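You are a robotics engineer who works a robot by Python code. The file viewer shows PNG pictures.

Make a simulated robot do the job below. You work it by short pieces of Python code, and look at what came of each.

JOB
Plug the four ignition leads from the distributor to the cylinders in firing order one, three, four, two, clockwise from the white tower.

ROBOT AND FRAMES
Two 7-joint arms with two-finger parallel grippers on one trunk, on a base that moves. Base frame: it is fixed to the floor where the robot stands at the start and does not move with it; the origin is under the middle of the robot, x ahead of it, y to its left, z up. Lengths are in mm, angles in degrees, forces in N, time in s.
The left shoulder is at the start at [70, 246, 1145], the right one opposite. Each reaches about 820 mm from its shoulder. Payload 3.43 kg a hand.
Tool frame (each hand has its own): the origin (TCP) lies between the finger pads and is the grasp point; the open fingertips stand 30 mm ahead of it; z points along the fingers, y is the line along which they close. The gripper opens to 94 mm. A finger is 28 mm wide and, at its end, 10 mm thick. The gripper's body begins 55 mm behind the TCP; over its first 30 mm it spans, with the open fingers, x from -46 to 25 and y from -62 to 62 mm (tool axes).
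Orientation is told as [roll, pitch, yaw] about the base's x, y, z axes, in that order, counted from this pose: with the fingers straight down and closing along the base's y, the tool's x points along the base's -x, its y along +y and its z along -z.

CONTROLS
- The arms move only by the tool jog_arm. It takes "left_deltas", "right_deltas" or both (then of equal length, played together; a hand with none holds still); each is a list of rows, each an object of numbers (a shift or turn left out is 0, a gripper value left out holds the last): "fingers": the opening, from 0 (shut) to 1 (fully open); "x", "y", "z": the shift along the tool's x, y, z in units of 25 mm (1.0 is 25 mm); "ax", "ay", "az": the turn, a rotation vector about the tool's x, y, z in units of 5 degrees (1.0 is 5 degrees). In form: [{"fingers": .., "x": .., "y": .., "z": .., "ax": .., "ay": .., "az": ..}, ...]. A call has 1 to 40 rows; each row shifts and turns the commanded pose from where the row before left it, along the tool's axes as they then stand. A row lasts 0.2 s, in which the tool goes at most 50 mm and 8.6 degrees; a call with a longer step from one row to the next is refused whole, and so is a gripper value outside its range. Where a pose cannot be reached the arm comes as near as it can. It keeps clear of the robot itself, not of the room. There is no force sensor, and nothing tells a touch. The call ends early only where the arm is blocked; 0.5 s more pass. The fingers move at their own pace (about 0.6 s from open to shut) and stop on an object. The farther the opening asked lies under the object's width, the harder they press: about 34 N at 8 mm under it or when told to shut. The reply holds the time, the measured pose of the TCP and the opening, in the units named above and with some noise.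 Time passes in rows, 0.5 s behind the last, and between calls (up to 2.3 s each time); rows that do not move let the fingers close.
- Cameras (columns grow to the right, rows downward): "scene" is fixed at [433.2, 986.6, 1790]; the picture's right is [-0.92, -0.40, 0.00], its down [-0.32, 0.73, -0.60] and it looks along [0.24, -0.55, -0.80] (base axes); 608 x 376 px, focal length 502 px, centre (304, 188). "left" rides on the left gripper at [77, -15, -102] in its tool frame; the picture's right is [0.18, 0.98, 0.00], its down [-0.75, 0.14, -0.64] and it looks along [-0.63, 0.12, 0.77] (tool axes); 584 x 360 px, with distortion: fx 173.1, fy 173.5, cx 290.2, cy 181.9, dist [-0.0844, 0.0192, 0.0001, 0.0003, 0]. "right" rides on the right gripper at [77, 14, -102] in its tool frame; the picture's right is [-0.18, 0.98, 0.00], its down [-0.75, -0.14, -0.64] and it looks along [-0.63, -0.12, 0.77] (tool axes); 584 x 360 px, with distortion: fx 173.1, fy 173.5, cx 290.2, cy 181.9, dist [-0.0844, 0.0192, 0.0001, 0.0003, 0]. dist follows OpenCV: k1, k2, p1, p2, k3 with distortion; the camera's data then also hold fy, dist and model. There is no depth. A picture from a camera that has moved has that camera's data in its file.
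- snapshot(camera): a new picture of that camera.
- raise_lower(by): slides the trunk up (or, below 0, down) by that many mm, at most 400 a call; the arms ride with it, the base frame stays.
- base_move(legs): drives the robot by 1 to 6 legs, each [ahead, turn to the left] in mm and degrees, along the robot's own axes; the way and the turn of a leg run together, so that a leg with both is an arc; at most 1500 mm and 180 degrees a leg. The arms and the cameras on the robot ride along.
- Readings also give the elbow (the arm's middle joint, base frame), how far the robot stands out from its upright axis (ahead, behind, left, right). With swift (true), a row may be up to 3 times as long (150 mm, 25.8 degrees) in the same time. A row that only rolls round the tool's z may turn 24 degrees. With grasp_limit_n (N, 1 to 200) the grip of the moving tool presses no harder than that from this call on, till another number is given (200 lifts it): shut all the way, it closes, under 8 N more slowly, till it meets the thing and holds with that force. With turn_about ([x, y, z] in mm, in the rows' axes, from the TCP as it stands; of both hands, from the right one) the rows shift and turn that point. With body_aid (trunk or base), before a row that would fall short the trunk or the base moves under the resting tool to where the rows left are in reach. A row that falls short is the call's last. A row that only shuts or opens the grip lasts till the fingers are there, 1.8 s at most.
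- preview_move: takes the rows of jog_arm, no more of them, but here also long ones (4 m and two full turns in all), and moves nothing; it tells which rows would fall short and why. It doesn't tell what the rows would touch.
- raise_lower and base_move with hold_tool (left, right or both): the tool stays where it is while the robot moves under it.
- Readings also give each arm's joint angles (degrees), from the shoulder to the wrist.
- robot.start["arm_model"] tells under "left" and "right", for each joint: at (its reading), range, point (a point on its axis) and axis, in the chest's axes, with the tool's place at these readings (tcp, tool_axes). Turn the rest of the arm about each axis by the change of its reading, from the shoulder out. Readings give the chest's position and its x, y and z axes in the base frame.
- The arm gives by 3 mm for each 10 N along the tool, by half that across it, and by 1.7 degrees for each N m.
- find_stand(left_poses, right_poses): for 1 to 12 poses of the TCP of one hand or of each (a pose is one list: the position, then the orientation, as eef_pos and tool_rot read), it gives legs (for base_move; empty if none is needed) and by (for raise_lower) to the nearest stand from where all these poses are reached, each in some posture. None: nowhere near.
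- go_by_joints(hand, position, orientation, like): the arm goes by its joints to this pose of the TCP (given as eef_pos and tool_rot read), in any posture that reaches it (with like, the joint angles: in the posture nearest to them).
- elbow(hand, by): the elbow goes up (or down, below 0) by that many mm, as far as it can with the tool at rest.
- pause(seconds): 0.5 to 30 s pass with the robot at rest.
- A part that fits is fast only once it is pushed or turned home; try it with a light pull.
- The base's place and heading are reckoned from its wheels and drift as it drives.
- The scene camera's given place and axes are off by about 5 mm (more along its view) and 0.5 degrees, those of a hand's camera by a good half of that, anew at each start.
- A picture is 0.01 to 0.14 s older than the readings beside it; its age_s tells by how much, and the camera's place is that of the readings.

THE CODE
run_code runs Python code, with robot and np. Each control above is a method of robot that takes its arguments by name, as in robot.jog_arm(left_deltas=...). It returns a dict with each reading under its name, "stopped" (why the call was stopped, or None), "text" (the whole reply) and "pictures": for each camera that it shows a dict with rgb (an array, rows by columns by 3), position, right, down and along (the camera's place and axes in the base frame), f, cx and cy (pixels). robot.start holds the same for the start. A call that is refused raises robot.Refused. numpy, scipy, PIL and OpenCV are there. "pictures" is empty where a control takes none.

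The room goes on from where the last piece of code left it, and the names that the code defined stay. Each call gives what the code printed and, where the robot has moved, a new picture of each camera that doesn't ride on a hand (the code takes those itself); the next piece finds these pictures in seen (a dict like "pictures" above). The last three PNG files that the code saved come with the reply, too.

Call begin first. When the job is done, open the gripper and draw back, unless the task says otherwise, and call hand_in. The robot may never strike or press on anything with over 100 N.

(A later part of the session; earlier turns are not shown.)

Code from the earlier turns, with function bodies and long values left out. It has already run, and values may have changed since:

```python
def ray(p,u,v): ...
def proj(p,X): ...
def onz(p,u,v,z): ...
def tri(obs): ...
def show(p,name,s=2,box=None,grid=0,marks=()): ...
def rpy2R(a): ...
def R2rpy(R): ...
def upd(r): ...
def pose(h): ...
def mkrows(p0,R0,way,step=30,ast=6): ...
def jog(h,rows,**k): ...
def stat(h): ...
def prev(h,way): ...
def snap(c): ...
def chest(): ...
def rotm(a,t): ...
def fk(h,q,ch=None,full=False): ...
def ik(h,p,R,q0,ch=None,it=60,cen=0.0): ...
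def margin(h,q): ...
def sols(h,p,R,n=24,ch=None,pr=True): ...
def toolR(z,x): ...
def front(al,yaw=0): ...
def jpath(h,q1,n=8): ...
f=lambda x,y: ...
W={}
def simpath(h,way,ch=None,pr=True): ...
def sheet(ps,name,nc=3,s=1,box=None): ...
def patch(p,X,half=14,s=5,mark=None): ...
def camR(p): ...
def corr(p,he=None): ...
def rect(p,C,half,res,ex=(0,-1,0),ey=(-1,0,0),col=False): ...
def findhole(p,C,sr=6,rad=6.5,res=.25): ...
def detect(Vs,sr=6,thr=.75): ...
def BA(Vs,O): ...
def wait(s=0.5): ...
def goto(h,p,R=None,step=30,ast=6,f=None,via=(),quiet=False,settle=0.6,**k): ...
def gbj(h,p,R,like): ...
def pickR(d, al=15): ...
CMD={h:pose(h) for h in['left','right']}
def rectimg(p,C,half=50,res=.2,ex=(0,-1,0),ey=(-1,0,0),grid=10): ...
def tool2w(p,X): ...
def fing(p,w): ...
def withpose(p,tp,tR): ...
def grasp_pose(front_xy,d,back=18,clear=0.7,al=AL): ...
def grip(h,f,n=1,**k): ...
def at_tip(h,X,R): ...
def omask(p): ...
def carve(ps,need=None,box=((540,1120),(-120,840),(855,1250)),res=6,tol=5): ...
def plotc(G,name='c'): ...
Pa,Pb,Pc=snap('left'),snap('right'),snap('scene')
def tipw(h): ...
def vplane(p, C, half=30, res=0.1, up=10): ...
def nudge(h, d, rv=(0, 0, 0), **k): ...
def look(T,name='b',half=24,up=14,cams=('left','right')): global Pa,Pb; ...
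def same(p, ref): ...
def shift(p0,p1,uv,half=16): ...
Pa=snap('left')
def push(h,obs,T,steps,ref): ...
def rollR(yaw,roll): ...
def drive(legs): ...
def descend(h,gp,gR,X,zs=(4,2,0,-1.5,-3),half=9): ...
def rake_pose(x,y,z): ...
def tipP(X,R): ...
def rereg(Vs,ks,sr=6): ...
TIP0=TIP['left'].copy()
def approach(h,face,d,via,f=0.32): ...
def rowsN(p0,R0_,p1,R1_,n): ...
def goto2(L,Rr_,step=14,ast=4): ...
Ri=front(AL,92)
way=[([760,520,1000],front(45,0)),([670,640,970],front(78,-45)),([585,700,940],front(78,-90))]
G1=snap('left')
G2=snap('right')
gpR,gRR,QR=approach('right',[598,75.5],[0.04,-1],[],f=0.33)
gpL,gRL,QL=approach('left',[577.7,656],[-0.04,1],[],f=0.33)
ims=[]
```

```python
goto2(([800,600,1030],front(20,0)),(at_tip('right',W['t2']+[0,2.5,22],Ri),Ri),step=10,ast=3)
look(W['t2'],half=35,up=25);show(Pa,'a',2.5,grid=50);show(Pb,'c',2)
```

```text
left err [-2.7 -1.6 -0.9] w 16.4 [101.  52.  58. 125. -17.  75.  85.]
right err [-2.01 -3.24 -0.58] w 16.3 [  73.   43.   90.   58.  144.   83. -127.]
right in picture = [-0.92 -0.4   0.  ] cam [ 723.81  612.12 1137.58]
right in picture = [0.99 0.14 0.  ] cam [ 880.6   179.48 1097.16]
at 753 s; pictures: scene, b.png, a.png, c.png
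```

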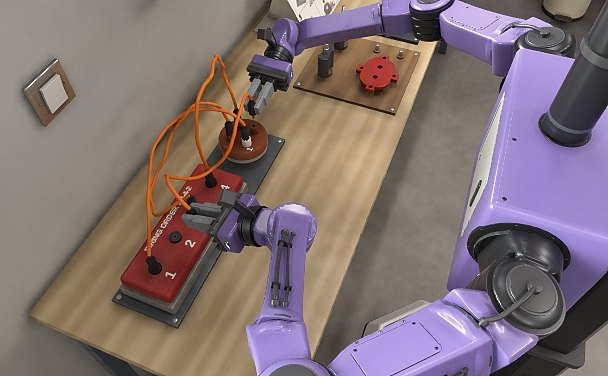

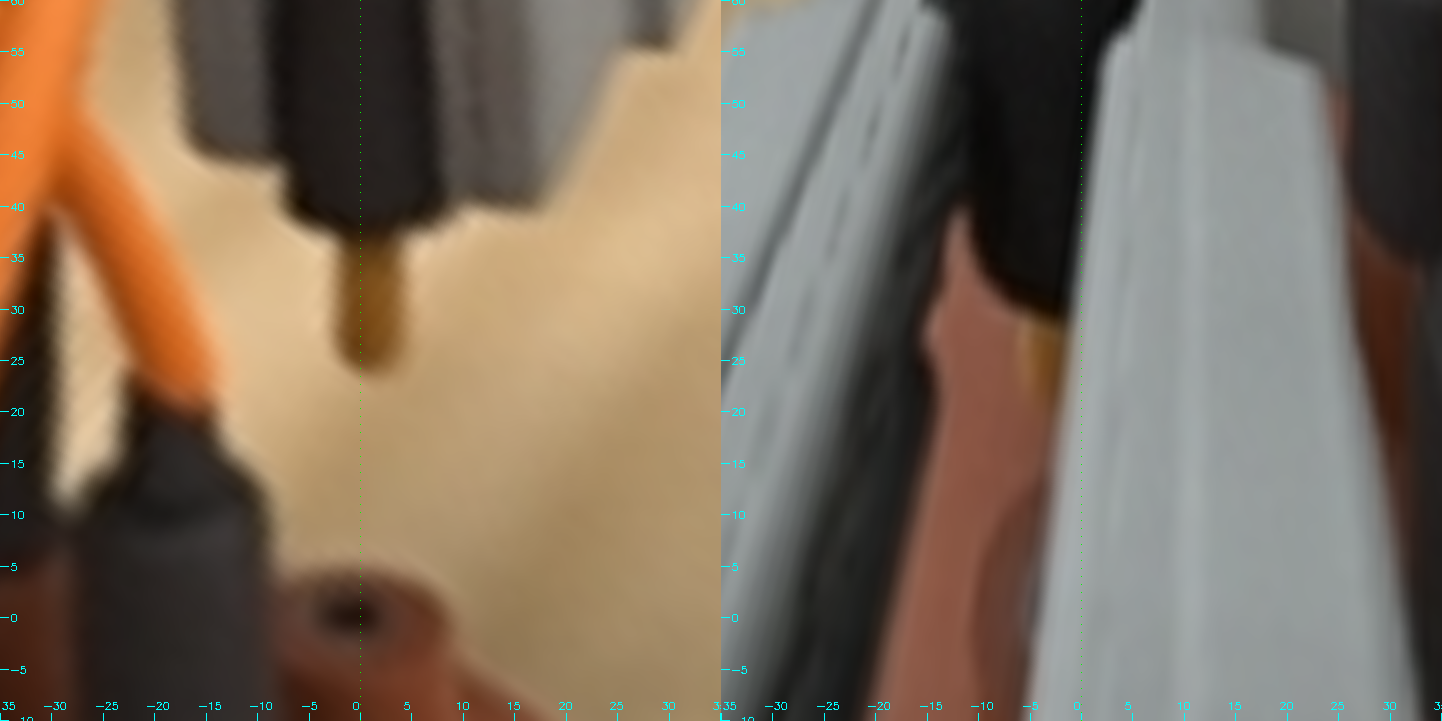

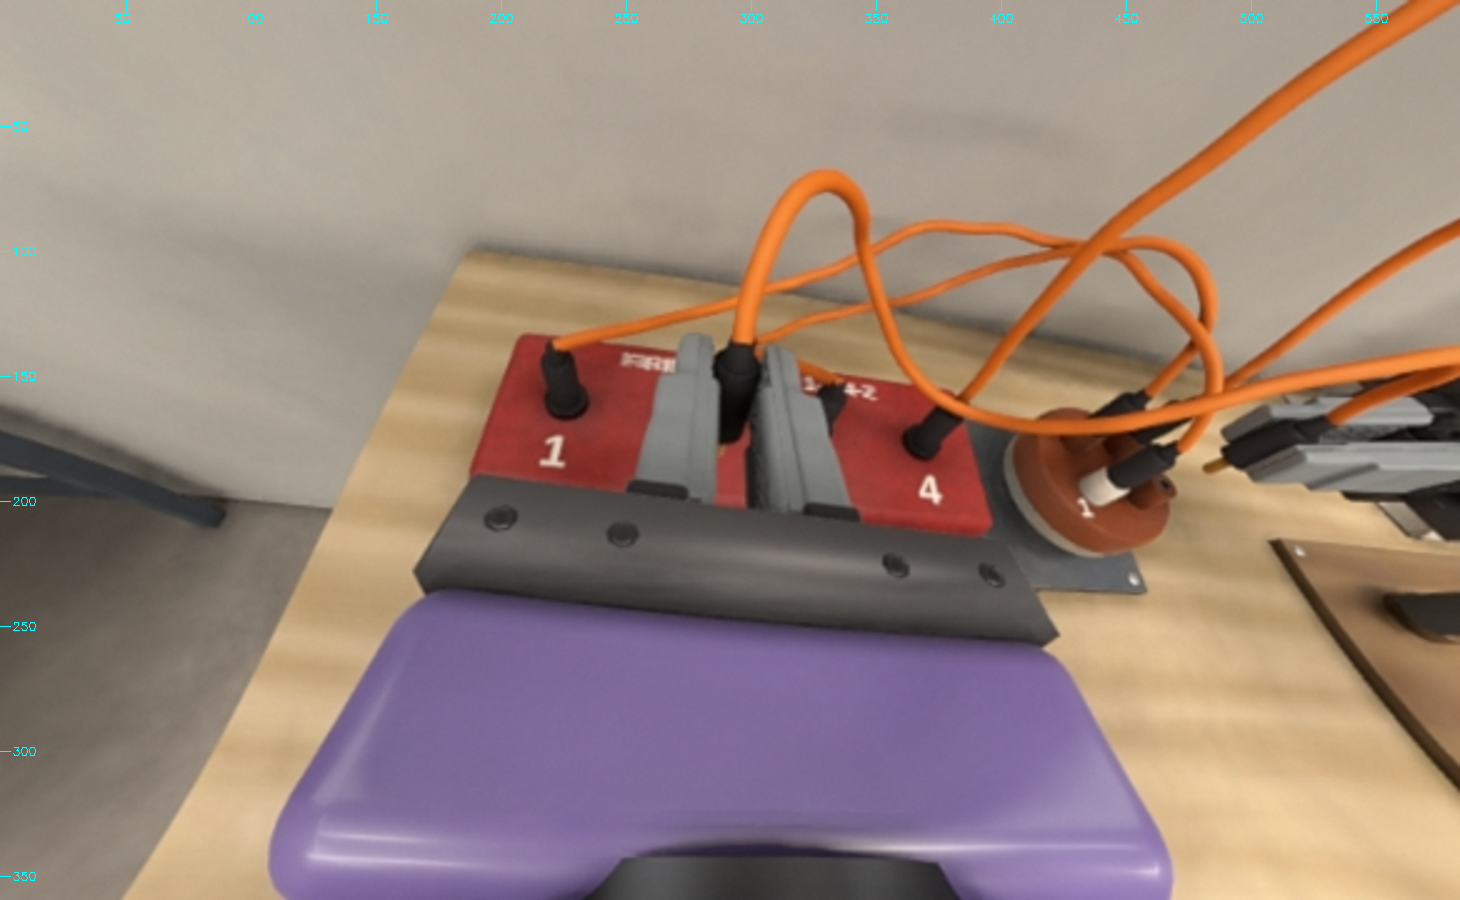

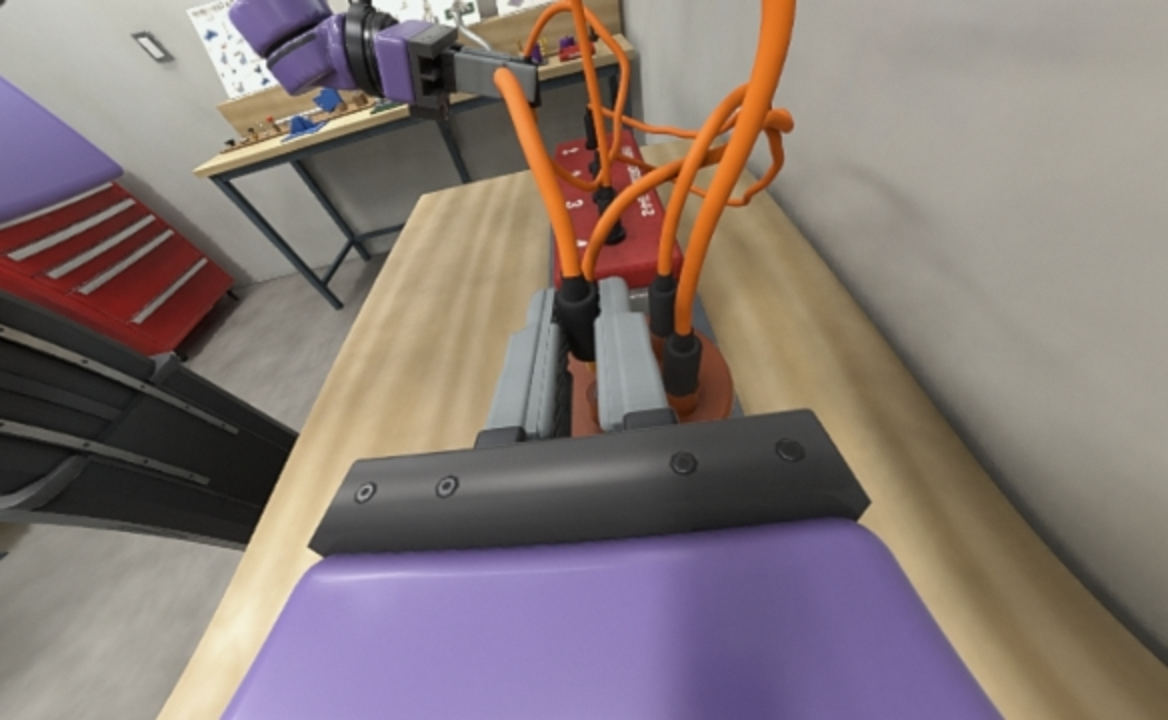

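```python
nudge('right',[1.6,1.3,0]);nudge('right',[0,0,-14])
look(W['t2'],half=25,up=15,cams=('left','right'))
print(Pa['position'],Pb['position'])
show(Pa,'a',2)
```

```text
right [ 868.5  262.1 1001.7] err [-0.21 -3.14 -0.28] [-0.3  -0.01 -0.4 ] w 16.3 q [  73.   42.   90.   57.  144.   83. -127.]
right [868.5 262.1 987.7] err [-1.51 -1.34 -0.38] [-0.2   0.01 -0.4 ] w 16.3 q [  72.   41.   90.   56.  144.   84. -129.]
right in picture = [-0.92 -0.4   0.  ] cam [ 723.81  612.02 1137.57]
right in picture = [0.99 0.16 0.  ] cam [ 882.6   179.39 1084.47]
[ 729.2  611.7 1138.5] [ 884.7  176.5 1085.7]
at 757 s; pictures: scene, b.png, a.png
```

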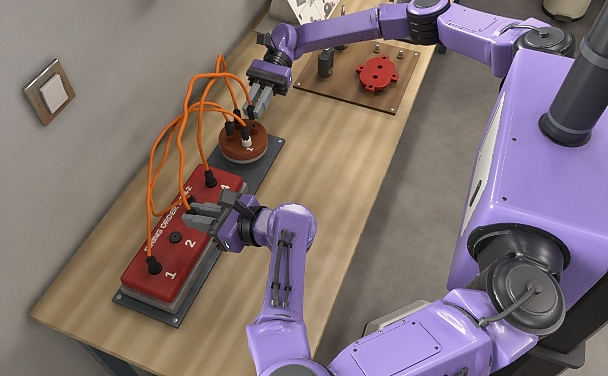

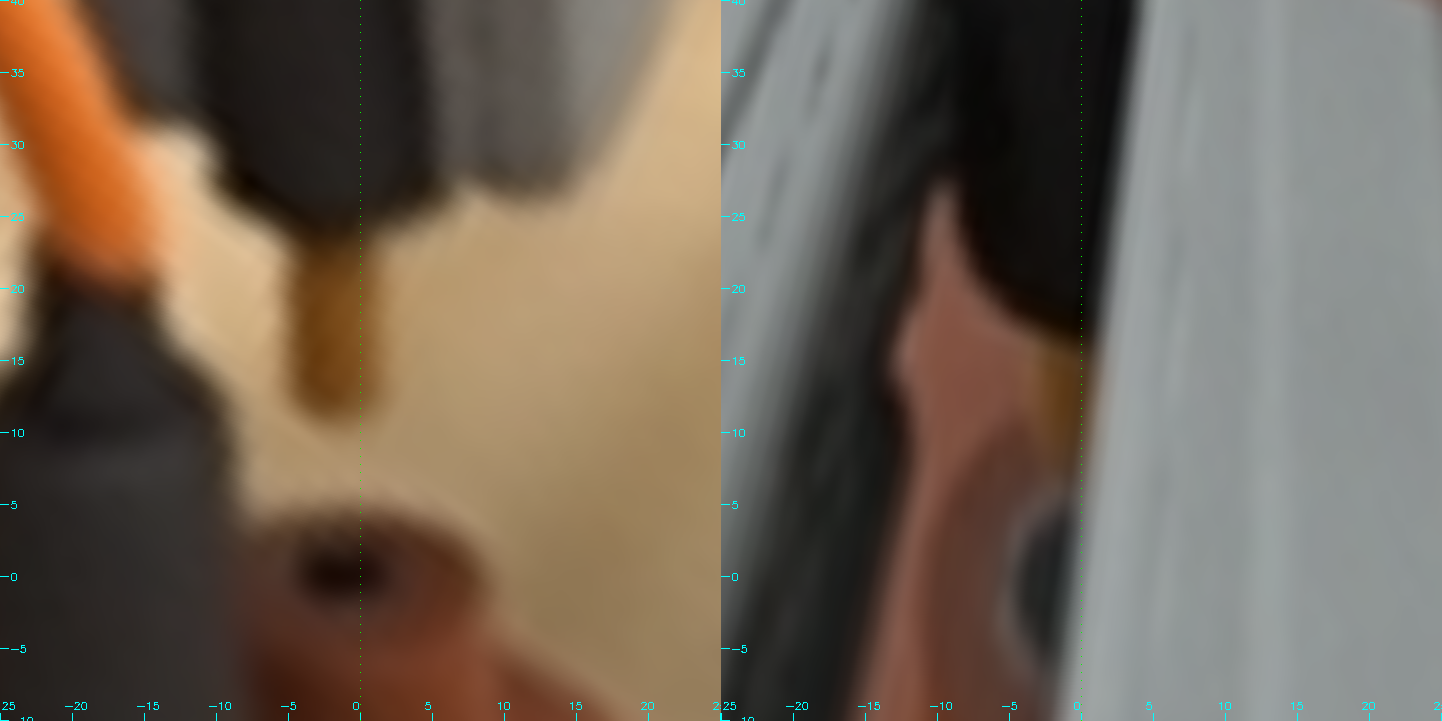

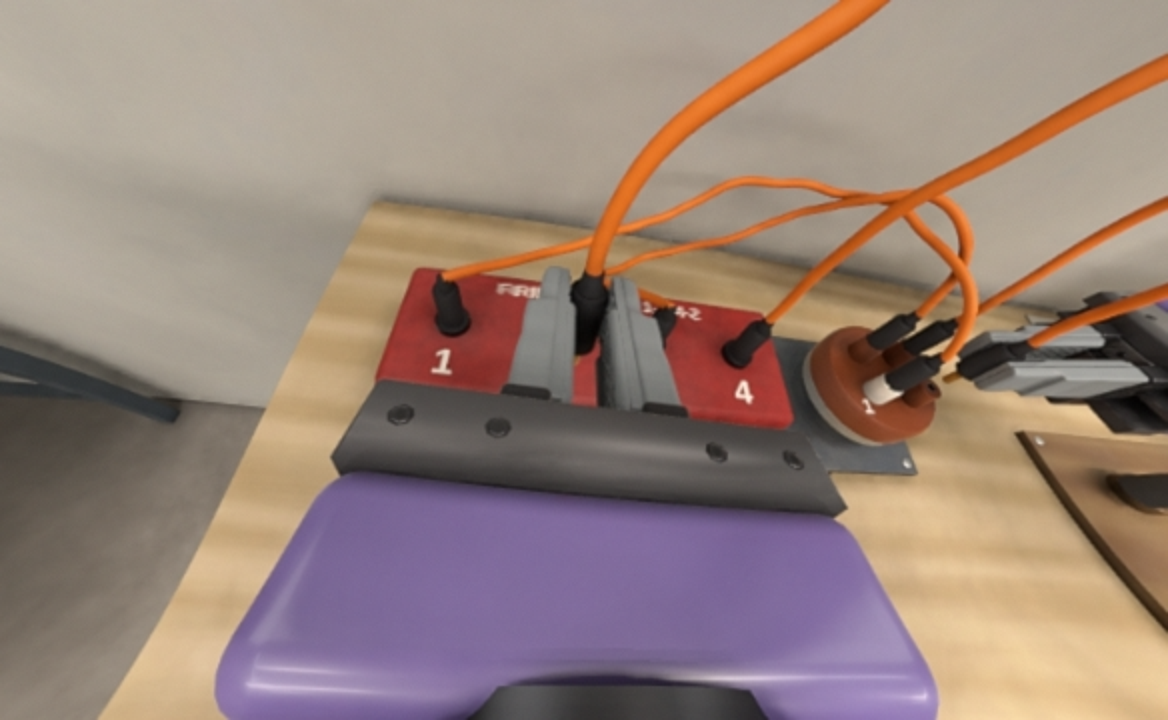

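```python
print(simpath('left',[(np.array([770,500,1010.]),front(18,0))]))
goto('left',[770,500,1010],front(18,0),step=15)
nudge('right',[-0.9,0.3,-6])
look(W['t2'],half=25,up=15,cams=('left','right'))
show(Pa,'a',2)
```

```text
[ 770.  500. 1010.] True 20 [ 95.  33.  61. 122. -25.  96.  84.] el [ 545.  799. 1214.]
True
left [ 770.  500. 1010.] err [-3.5 -2.2 -1.3] [ 0.3  -0.3   0.15] w 16.4 q [ 96.  32.  59. 122. -25.  97.  85.]
right [867.6 262.4 981.7] err [-0.31 -1.54 -0.98] [-0.2   0.04 -0.4 ] w 16.3 q [  71.   41.   90.   55.  144.   84. -130.]
right in picture = [-0.79 -0.61  0.  ] cam [ 689.76  511.63 1113.95]
right in picture = [0.99 0.15 0.  ] cam [ 881.81  179.89 1076.87]
at 762 s; pictures: scene, b.png, a.png
```

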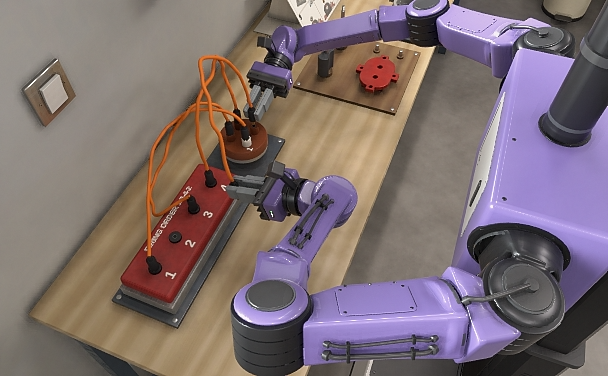

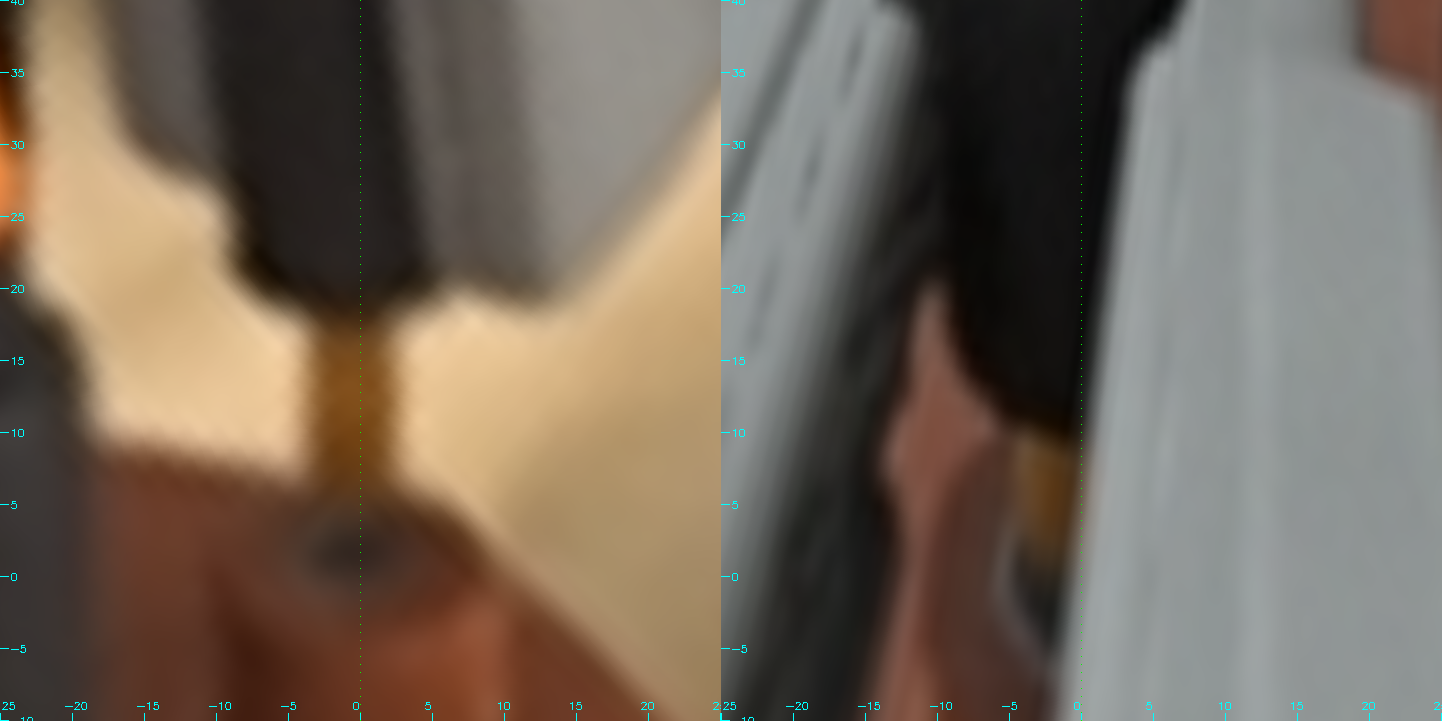

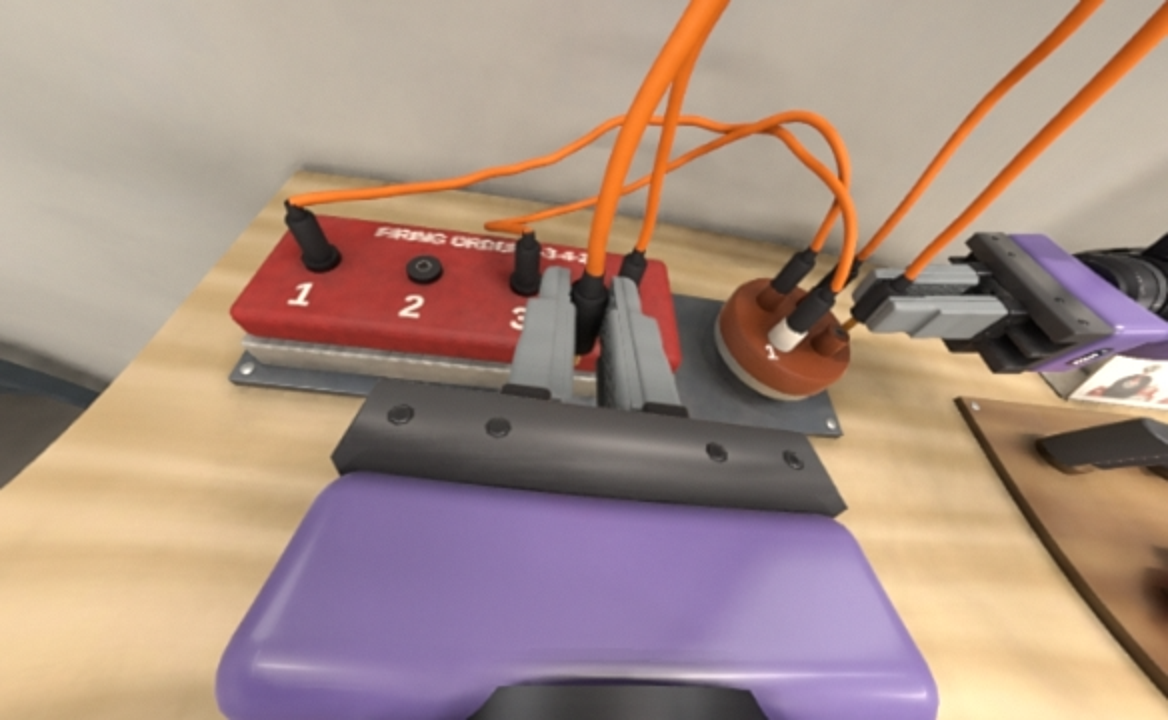

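```python
Pobs=Pa
push('right','left',W['t2'],(-5,-4,-3,-2),Pobs)
```

```text
cmd z 976.7  z 975.7 err [-1.21 -2.24 -0.98] [-0.2   0.04 -0.4 ] w 16.3
cmd z 972.7  z 971.5 err [-1.41 -1.74 -1.18] [-0.2   0.12 -0.21] w 16.3
cmd z 969.7  z 970.8 err [-2.01 -3.44  1.12] [ 0.2   0.05 -0.3 ] w 16.3
cmd z 967.7  z 968.6 err [-0.21 -2.94  0.92] [ 0.2   0.01 -0.4 ] w 16.3
at 768 s; pictures: scene, b.png
```

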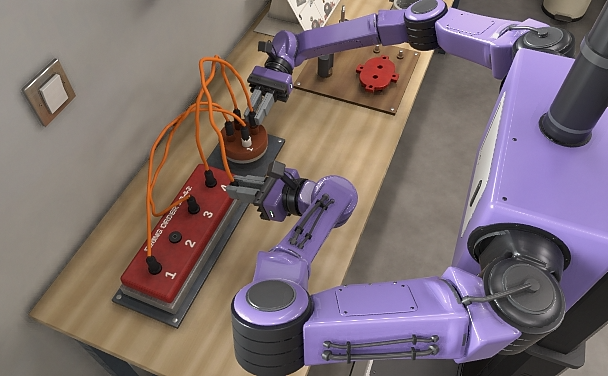

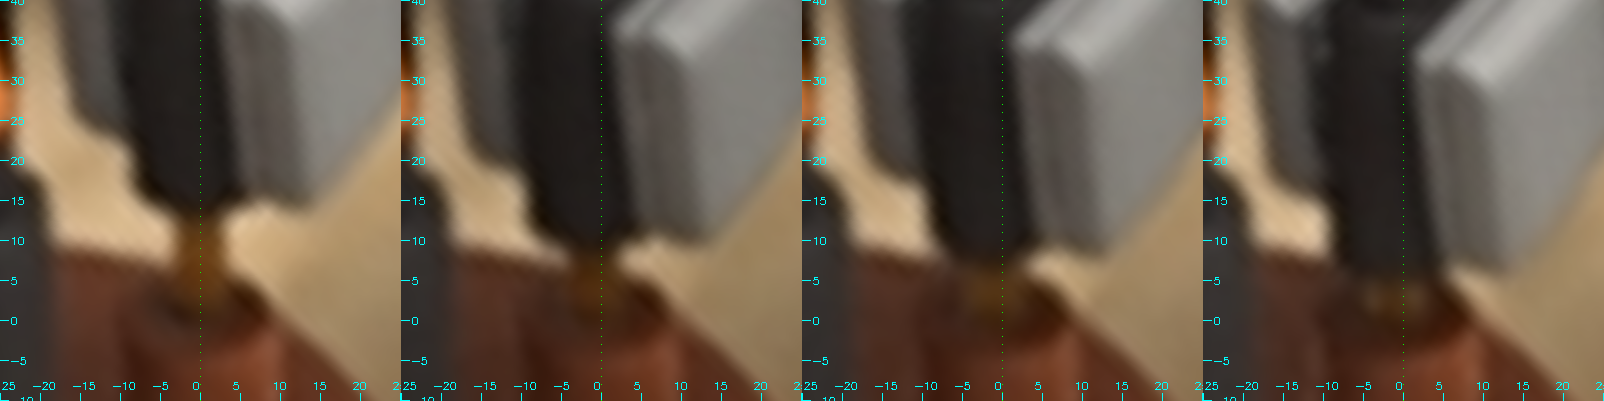

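```python
push('right','left',W['t2'],(-3,-3,-2,-2,-1.5,-1.5),Pobs)
```

```text
cmd z 964.7  z 966.3 err [-0.31 -3.64  1.62] [ 0.2  -0.01 -0.3 ] w 16.3
cmd z 961.7  z 966.4 err [-0.71 -2.64  4.72] [ 0.4   0.03 -0.3 ] w 16.3
cmd z 959.7  z 964.9 err [ 0.19 -2.74  5.22] [ 0.6   0.04 -0.1 ] w 16.3
cmd z 957.7  z 963.5 err [-1.71 -2.84  5.82] [ 0.8  -0.01 -0.3 ] w 16.3
cmd z 956.2  z 963.3 err [-1.91 -2.84  7.12] [ 0.91 -0.14 -0.38] w 16.3
cmd z 954.7  z 959.7 err [-0.91 -3.34  5.02] [ 0.61 -0.12 -0.19] w 16.3
at 774 s; pictures: scene, b.png
```

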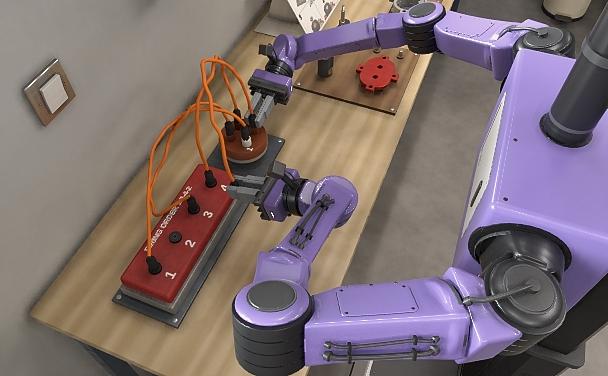

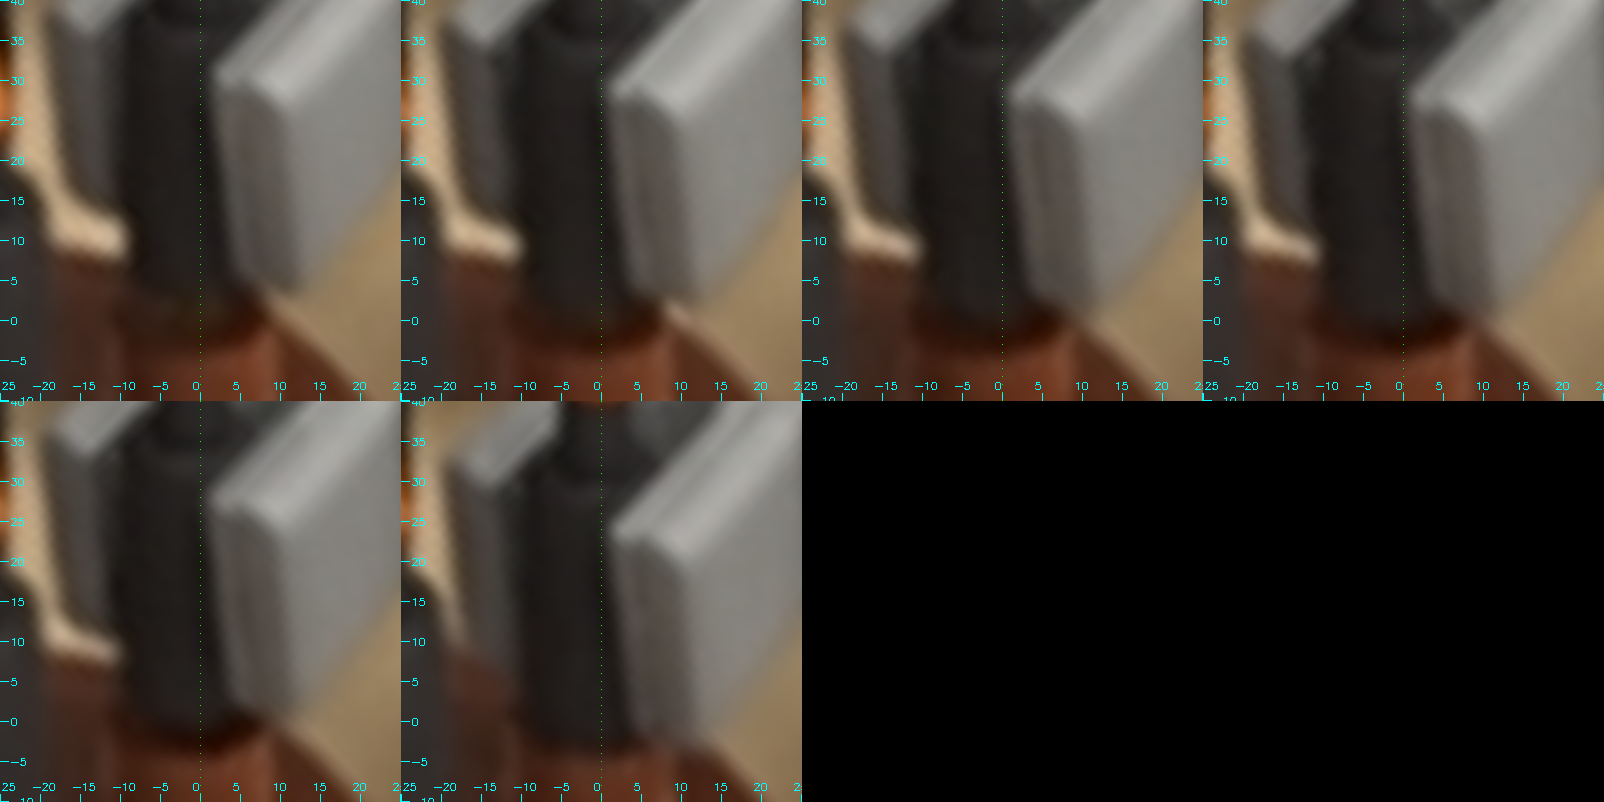

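```python
push('right','left',W['t2'],(-1.5,7,3,-7.5,4.2),Pobs)
```

```text
cmd z 953.2  z 959.4 err [-0.91 -3.44  6.22] [ 0.6  -0.1  -0.19] w 16.3
cmd z 960.2  z 959.6 err [-0.81 -3.14 -0.58] [-0.    0.08 -0.31] w 16.3
cmd z 963.2  z 959.8 err [-0.71 -2.94 -3.38] [-0.21  0.2  -0.12] w 16.3
cmd z 955.7  z 959.5 err [-0.91 -3.24  3.82] [ 0.4  -0.07 -0.39] w 16.3
cmd z 959.9  z 959.7 err [-0.71 -3.04 -0.18] [ 0.1   0.15 -0.12] w 16.3
at 781 s; pictures: scene, b.png
```

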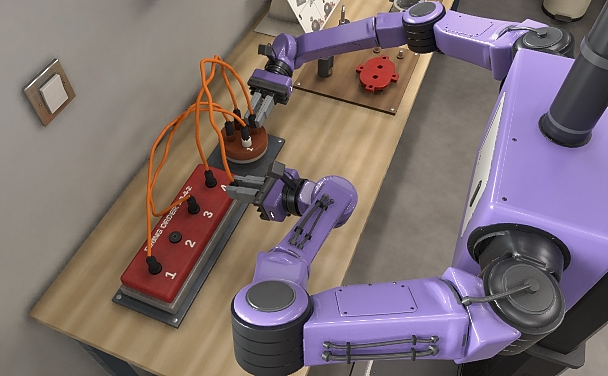

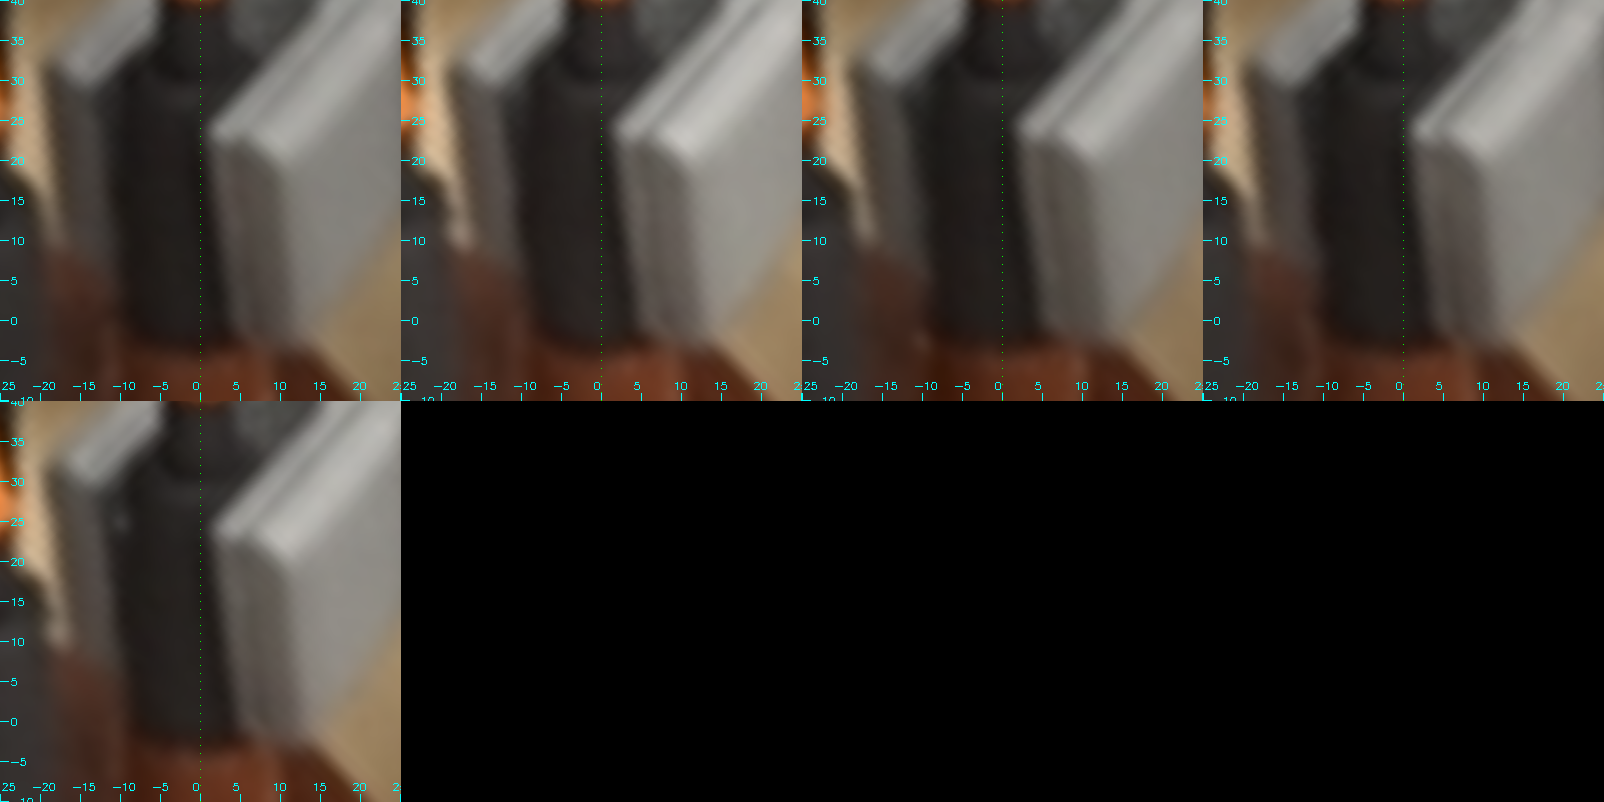

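```python
grip('right',0.3)
p,R=CMD['right']; goto('right',p-50*R[:,2]+[0,0,8],R,step=10)
show(snap('right'),'a',2)
RiL=front(12,0)
pt=at_tip('left',W['c2']+[2,1.5,40],RiL);print(pt)
print(simpath('left',[(np.array([790,600,1020.]),front(15,0)),(pt,RiL),(pt-[0,0,60],RiL)]))
goto('left',[790,600,1020],front(15,0),step=15)
show(snap('left'),'b',2)
```

```text
right width 28.2
right [869.3 213.6 978.3] err [ 0.78 -2.77  0.63] [ 0.2   0.13 -0.31] w 28.2 q [  71.   42.   90.   48.  141.   94. -136.]
[ 852.76  609.43 1007.44]
[ 790.  600. 1020.] True 19 [ 98.  52.  56. 125. -29.  79.  89.] el [ 480.  873. 1218.]
[ 853.  609. 1007.] True 33 [ 94.  47.  59. 111. -30.  70.  96.] el [ 501.  855. 1205.]
[853. 609. 947.] True 40 [ 86.  43.  58. 104. -38.  71. 102.] el [ 512.  841. 1174.]
True
left [ 790.  600. 1020.] err [-3.3 -0.3 -0.2] [ 0.18 -0.2   0.08] w 16.4 q [101.  52.  55. 126. -28.  79.  89.]
at 788 s; pictures: scene, a.png, b.png
```

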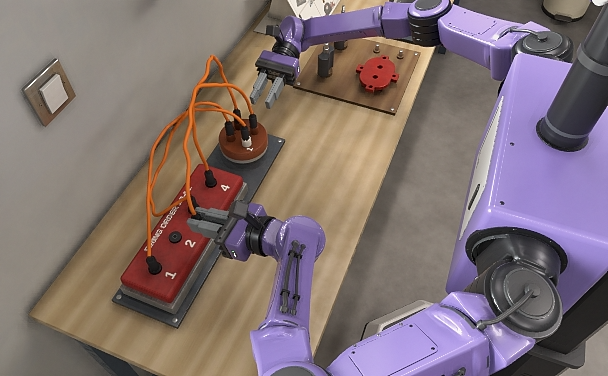

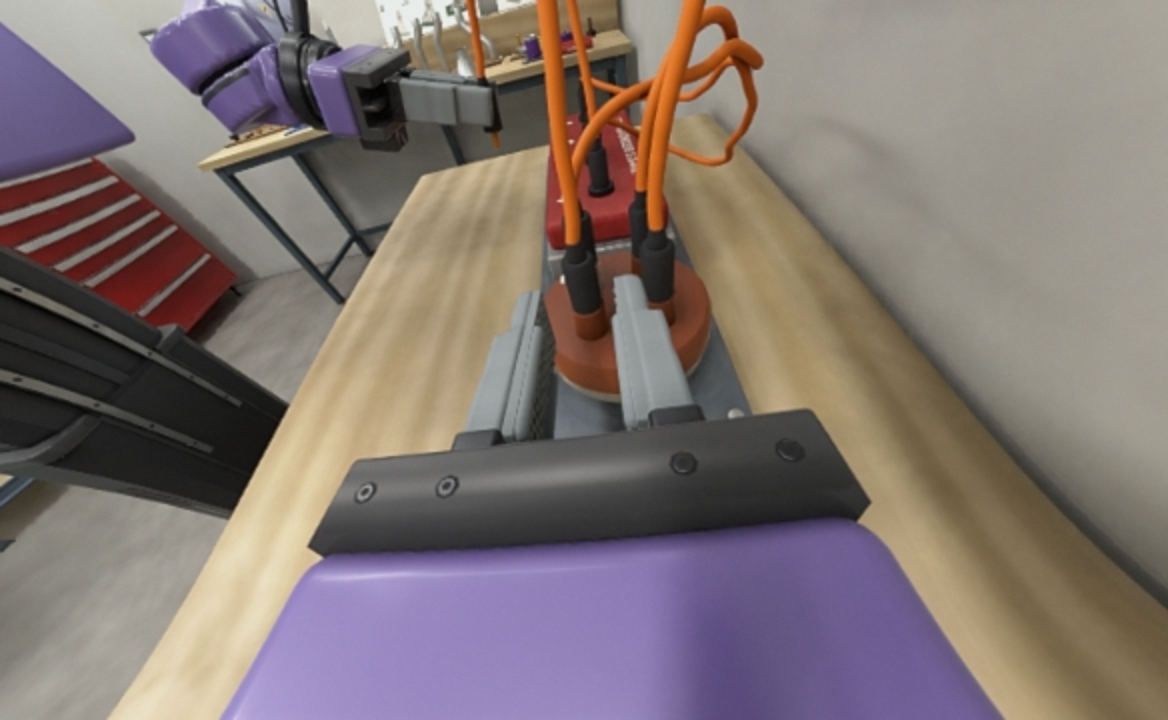

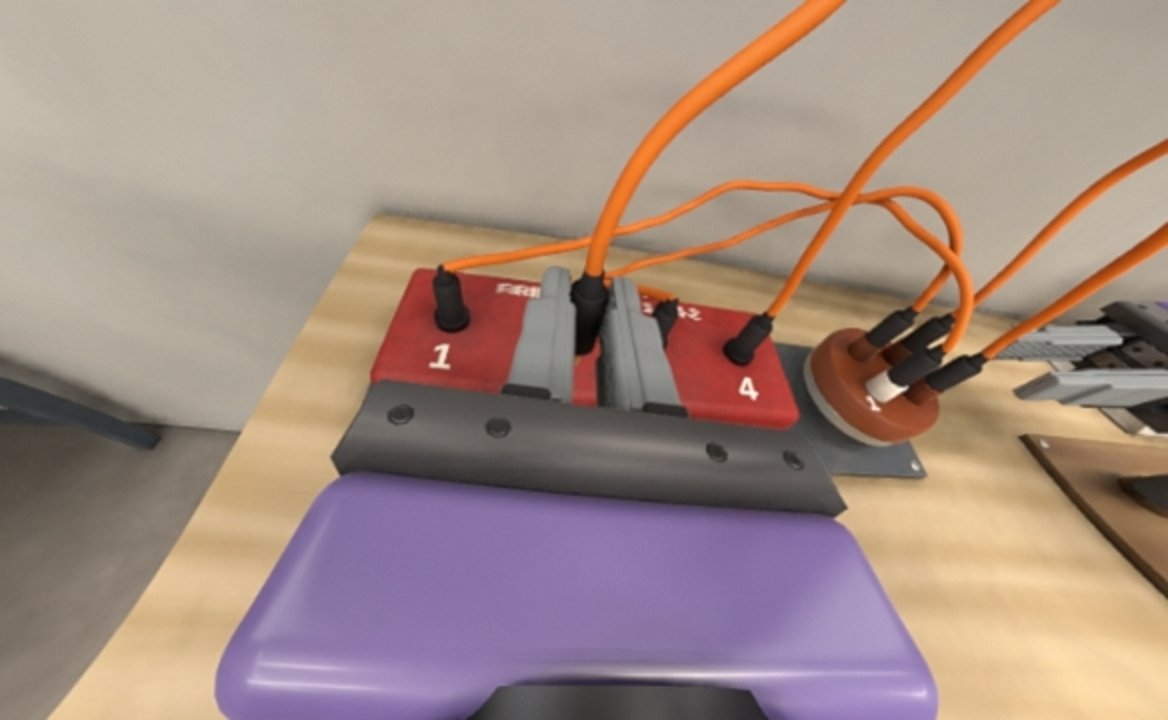

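```python
goto('left',pt,RiL,step=12)
way=[(np.array([800,170,1010.]),front(28,92)),(np.array([745,290,1000.]),front(30,85))]
print(simpath('right',way+[(np.array([783,470,952.]),front(22,72))]))
goto('right',*way[1],via=way[:1],step=20)
show(snap('right'),'a',2)
show(snap('left'),'b',2)
```

```text
left [ 852.8  609.4 1007.4] err [-2.66 -0.53  1.56] [ 0.18 -0.3   0.08] w 16.4 q [ 97.  46.  56. 112. -29.  71.  97.]
[ 800.  170. 1010.] True 27 [  80.   65.   87.   81.  130.   80. -116.] el [ 490.  -84. 1174.]
[ 745.  290. 1000.] True 34 [ 77.  66.  87. 107. 126.  47. -84.] el [ 483.  -88. 1169.]
[783. 470. 952.] True 38 [ 73.  36.  82.  96. 116.   9. -48.] el [ 574.   23. 1126.]
True
right [ 745.  290. 1000.] err [-1.4 -1.5 -0.8] [ 0.19 -0.07 -0.39] w 28.2 q [ 84.  66.  80. 108. 131.  45. -87.]
at 793 s; pictures: scene, a.png, b.png
```

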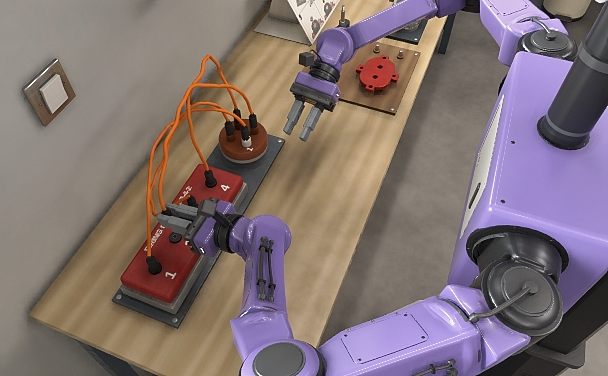

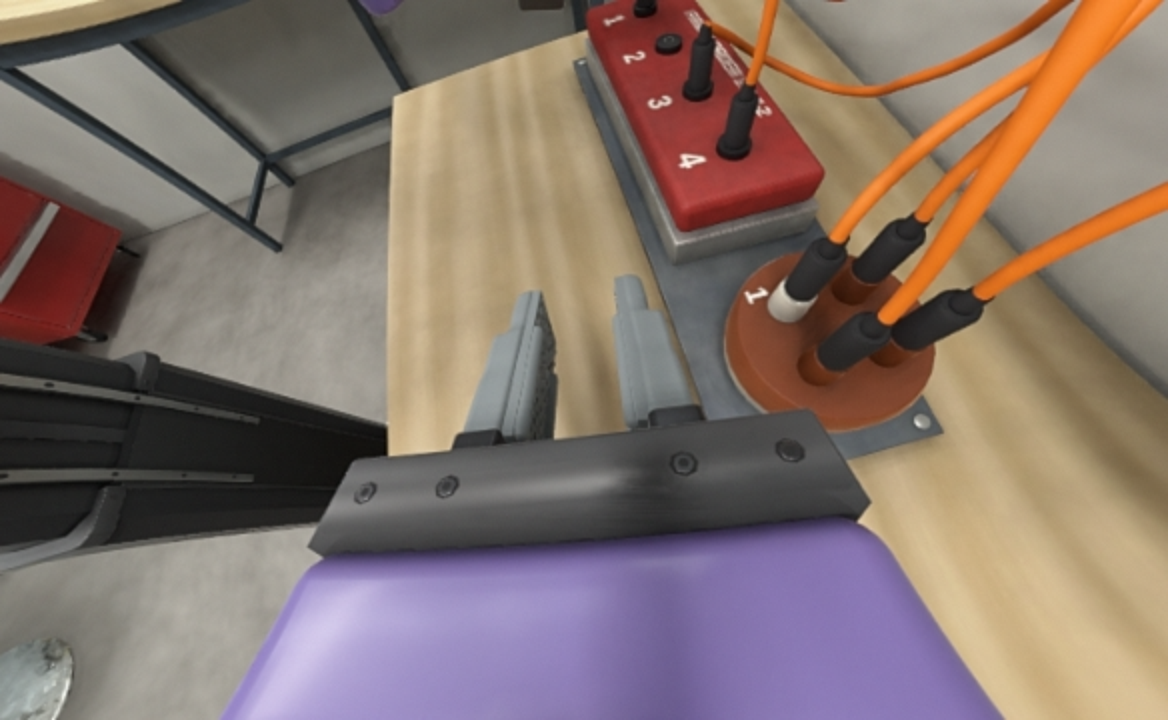

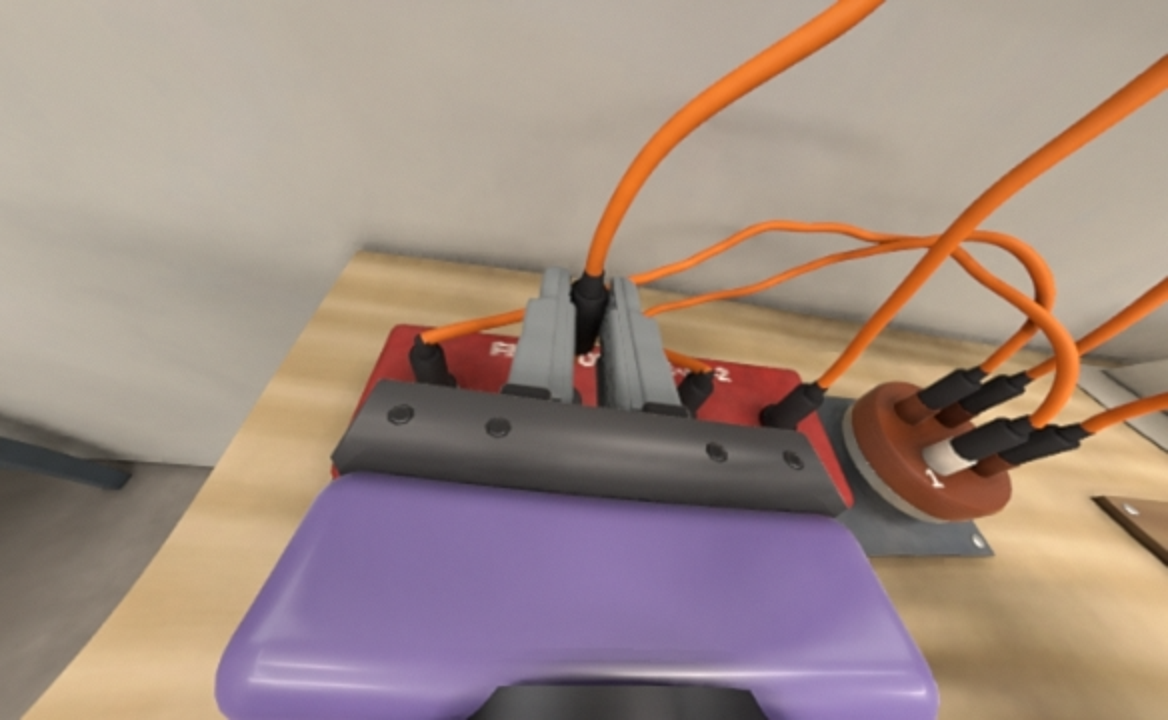

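```python
print(simpath('right',[(np.array([772,455,955.]),front(19,80))]))
goto('right',[772,455,955],front(19,80),step=15)
nudge('left',[0,0,-28])
look(W['c2'],half=25,up=15,cams=('right','left'))
show(Pa,'a',2)
```

```text
[772. 455. 955.] True 32 [ 64.  39.  93.  94. 129.  24. -78.] el [ 555.   10. 1095.]
True
right [772. 455. 955.] err [-1.1 -2.7  0.4] [-0.21 -0.06 -0.18] w 28.2 q [ 68.  40.  88.  95. 139.  21. -83.]
left [852.8 609.4 979.4] err [-1.86 -0.83  0.16] [ 0.16 -0.2   0.08] w 16.4 q [ 93.  44.  55. 109. -33.  72. 100.]
right in picture = [ 0.91 -0.42  0.  ] cam [ 770.72  382.99 1061.62]
right in picture = [-0.12 -0.99  0.  ] cam [ 761.7   621.73 1075.52]
at 799 s; pictures: scene, b.png, a.png
```

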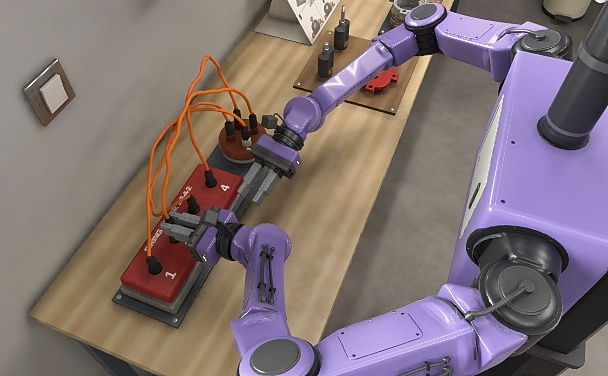

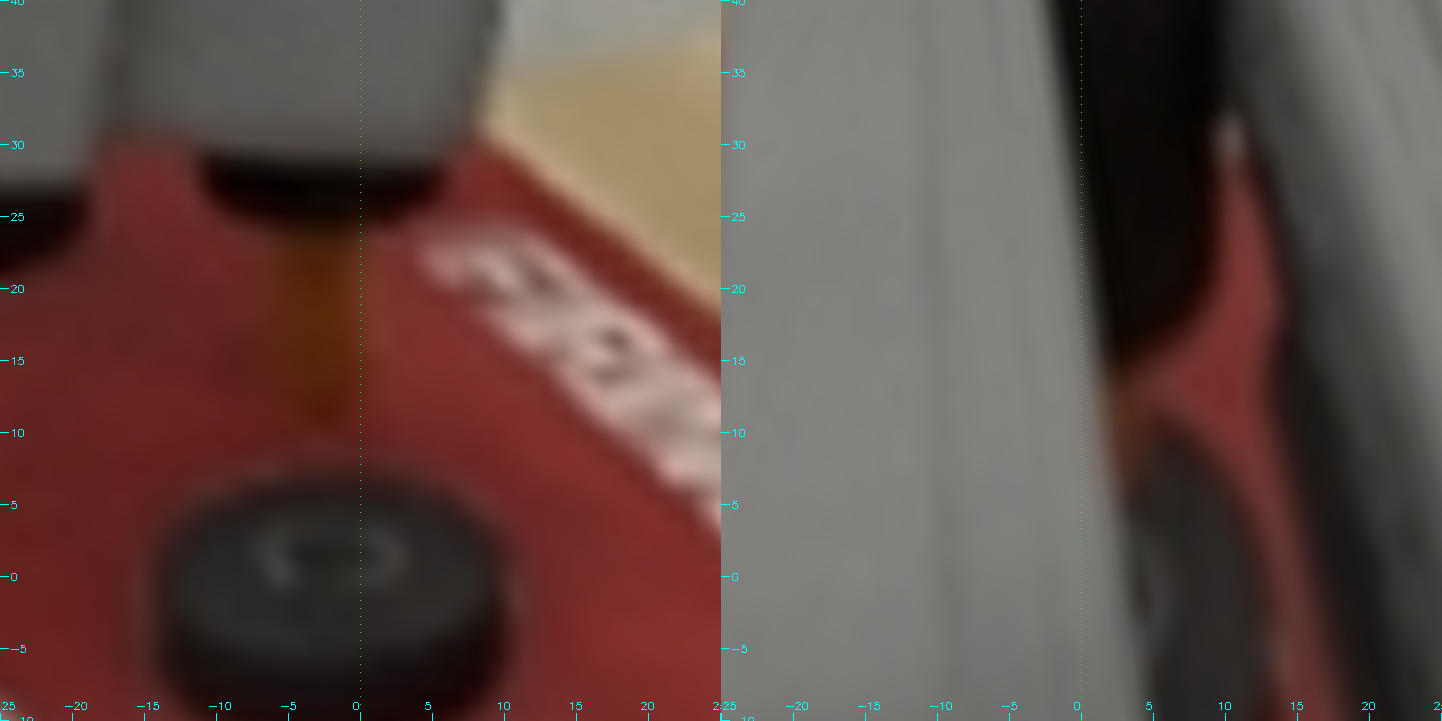

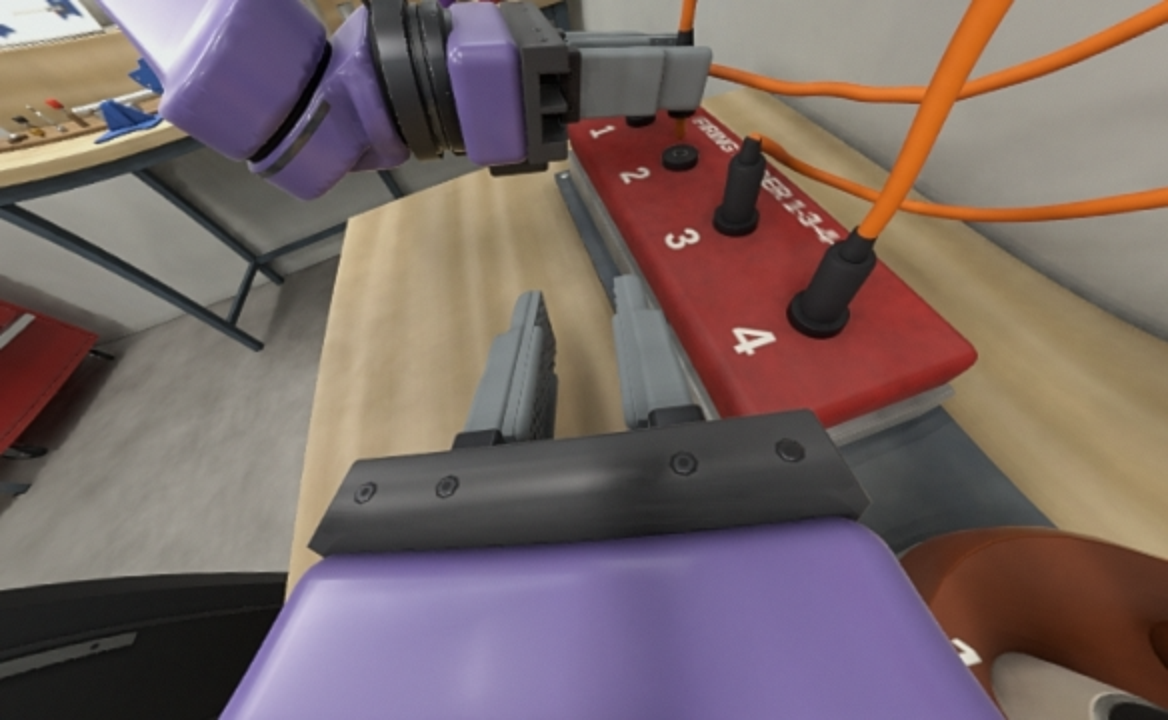

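```python
nudge('left',[0.5,0,-6])
look(W['c2'],name='a',half=25,up=15,cams=('right','left'))
Pobs=Pa
```

```text
left [853.3 609.4 973.4] err [-3.46 -1.13  0.26] [ 0.16 -0.2  -0.02] w 16.4 q [ 92.  44.  55. 108. -34.  72. 100.]
right in picture = [ 0.91 -0.42  0.  ] cam [ 770.82  382.99 1061.62]
right in picture = [-0.13 -0.99  0.  ] cam [ 763.6   622.33 1067.92]
at 801 s; pictures: scene, a.png
```

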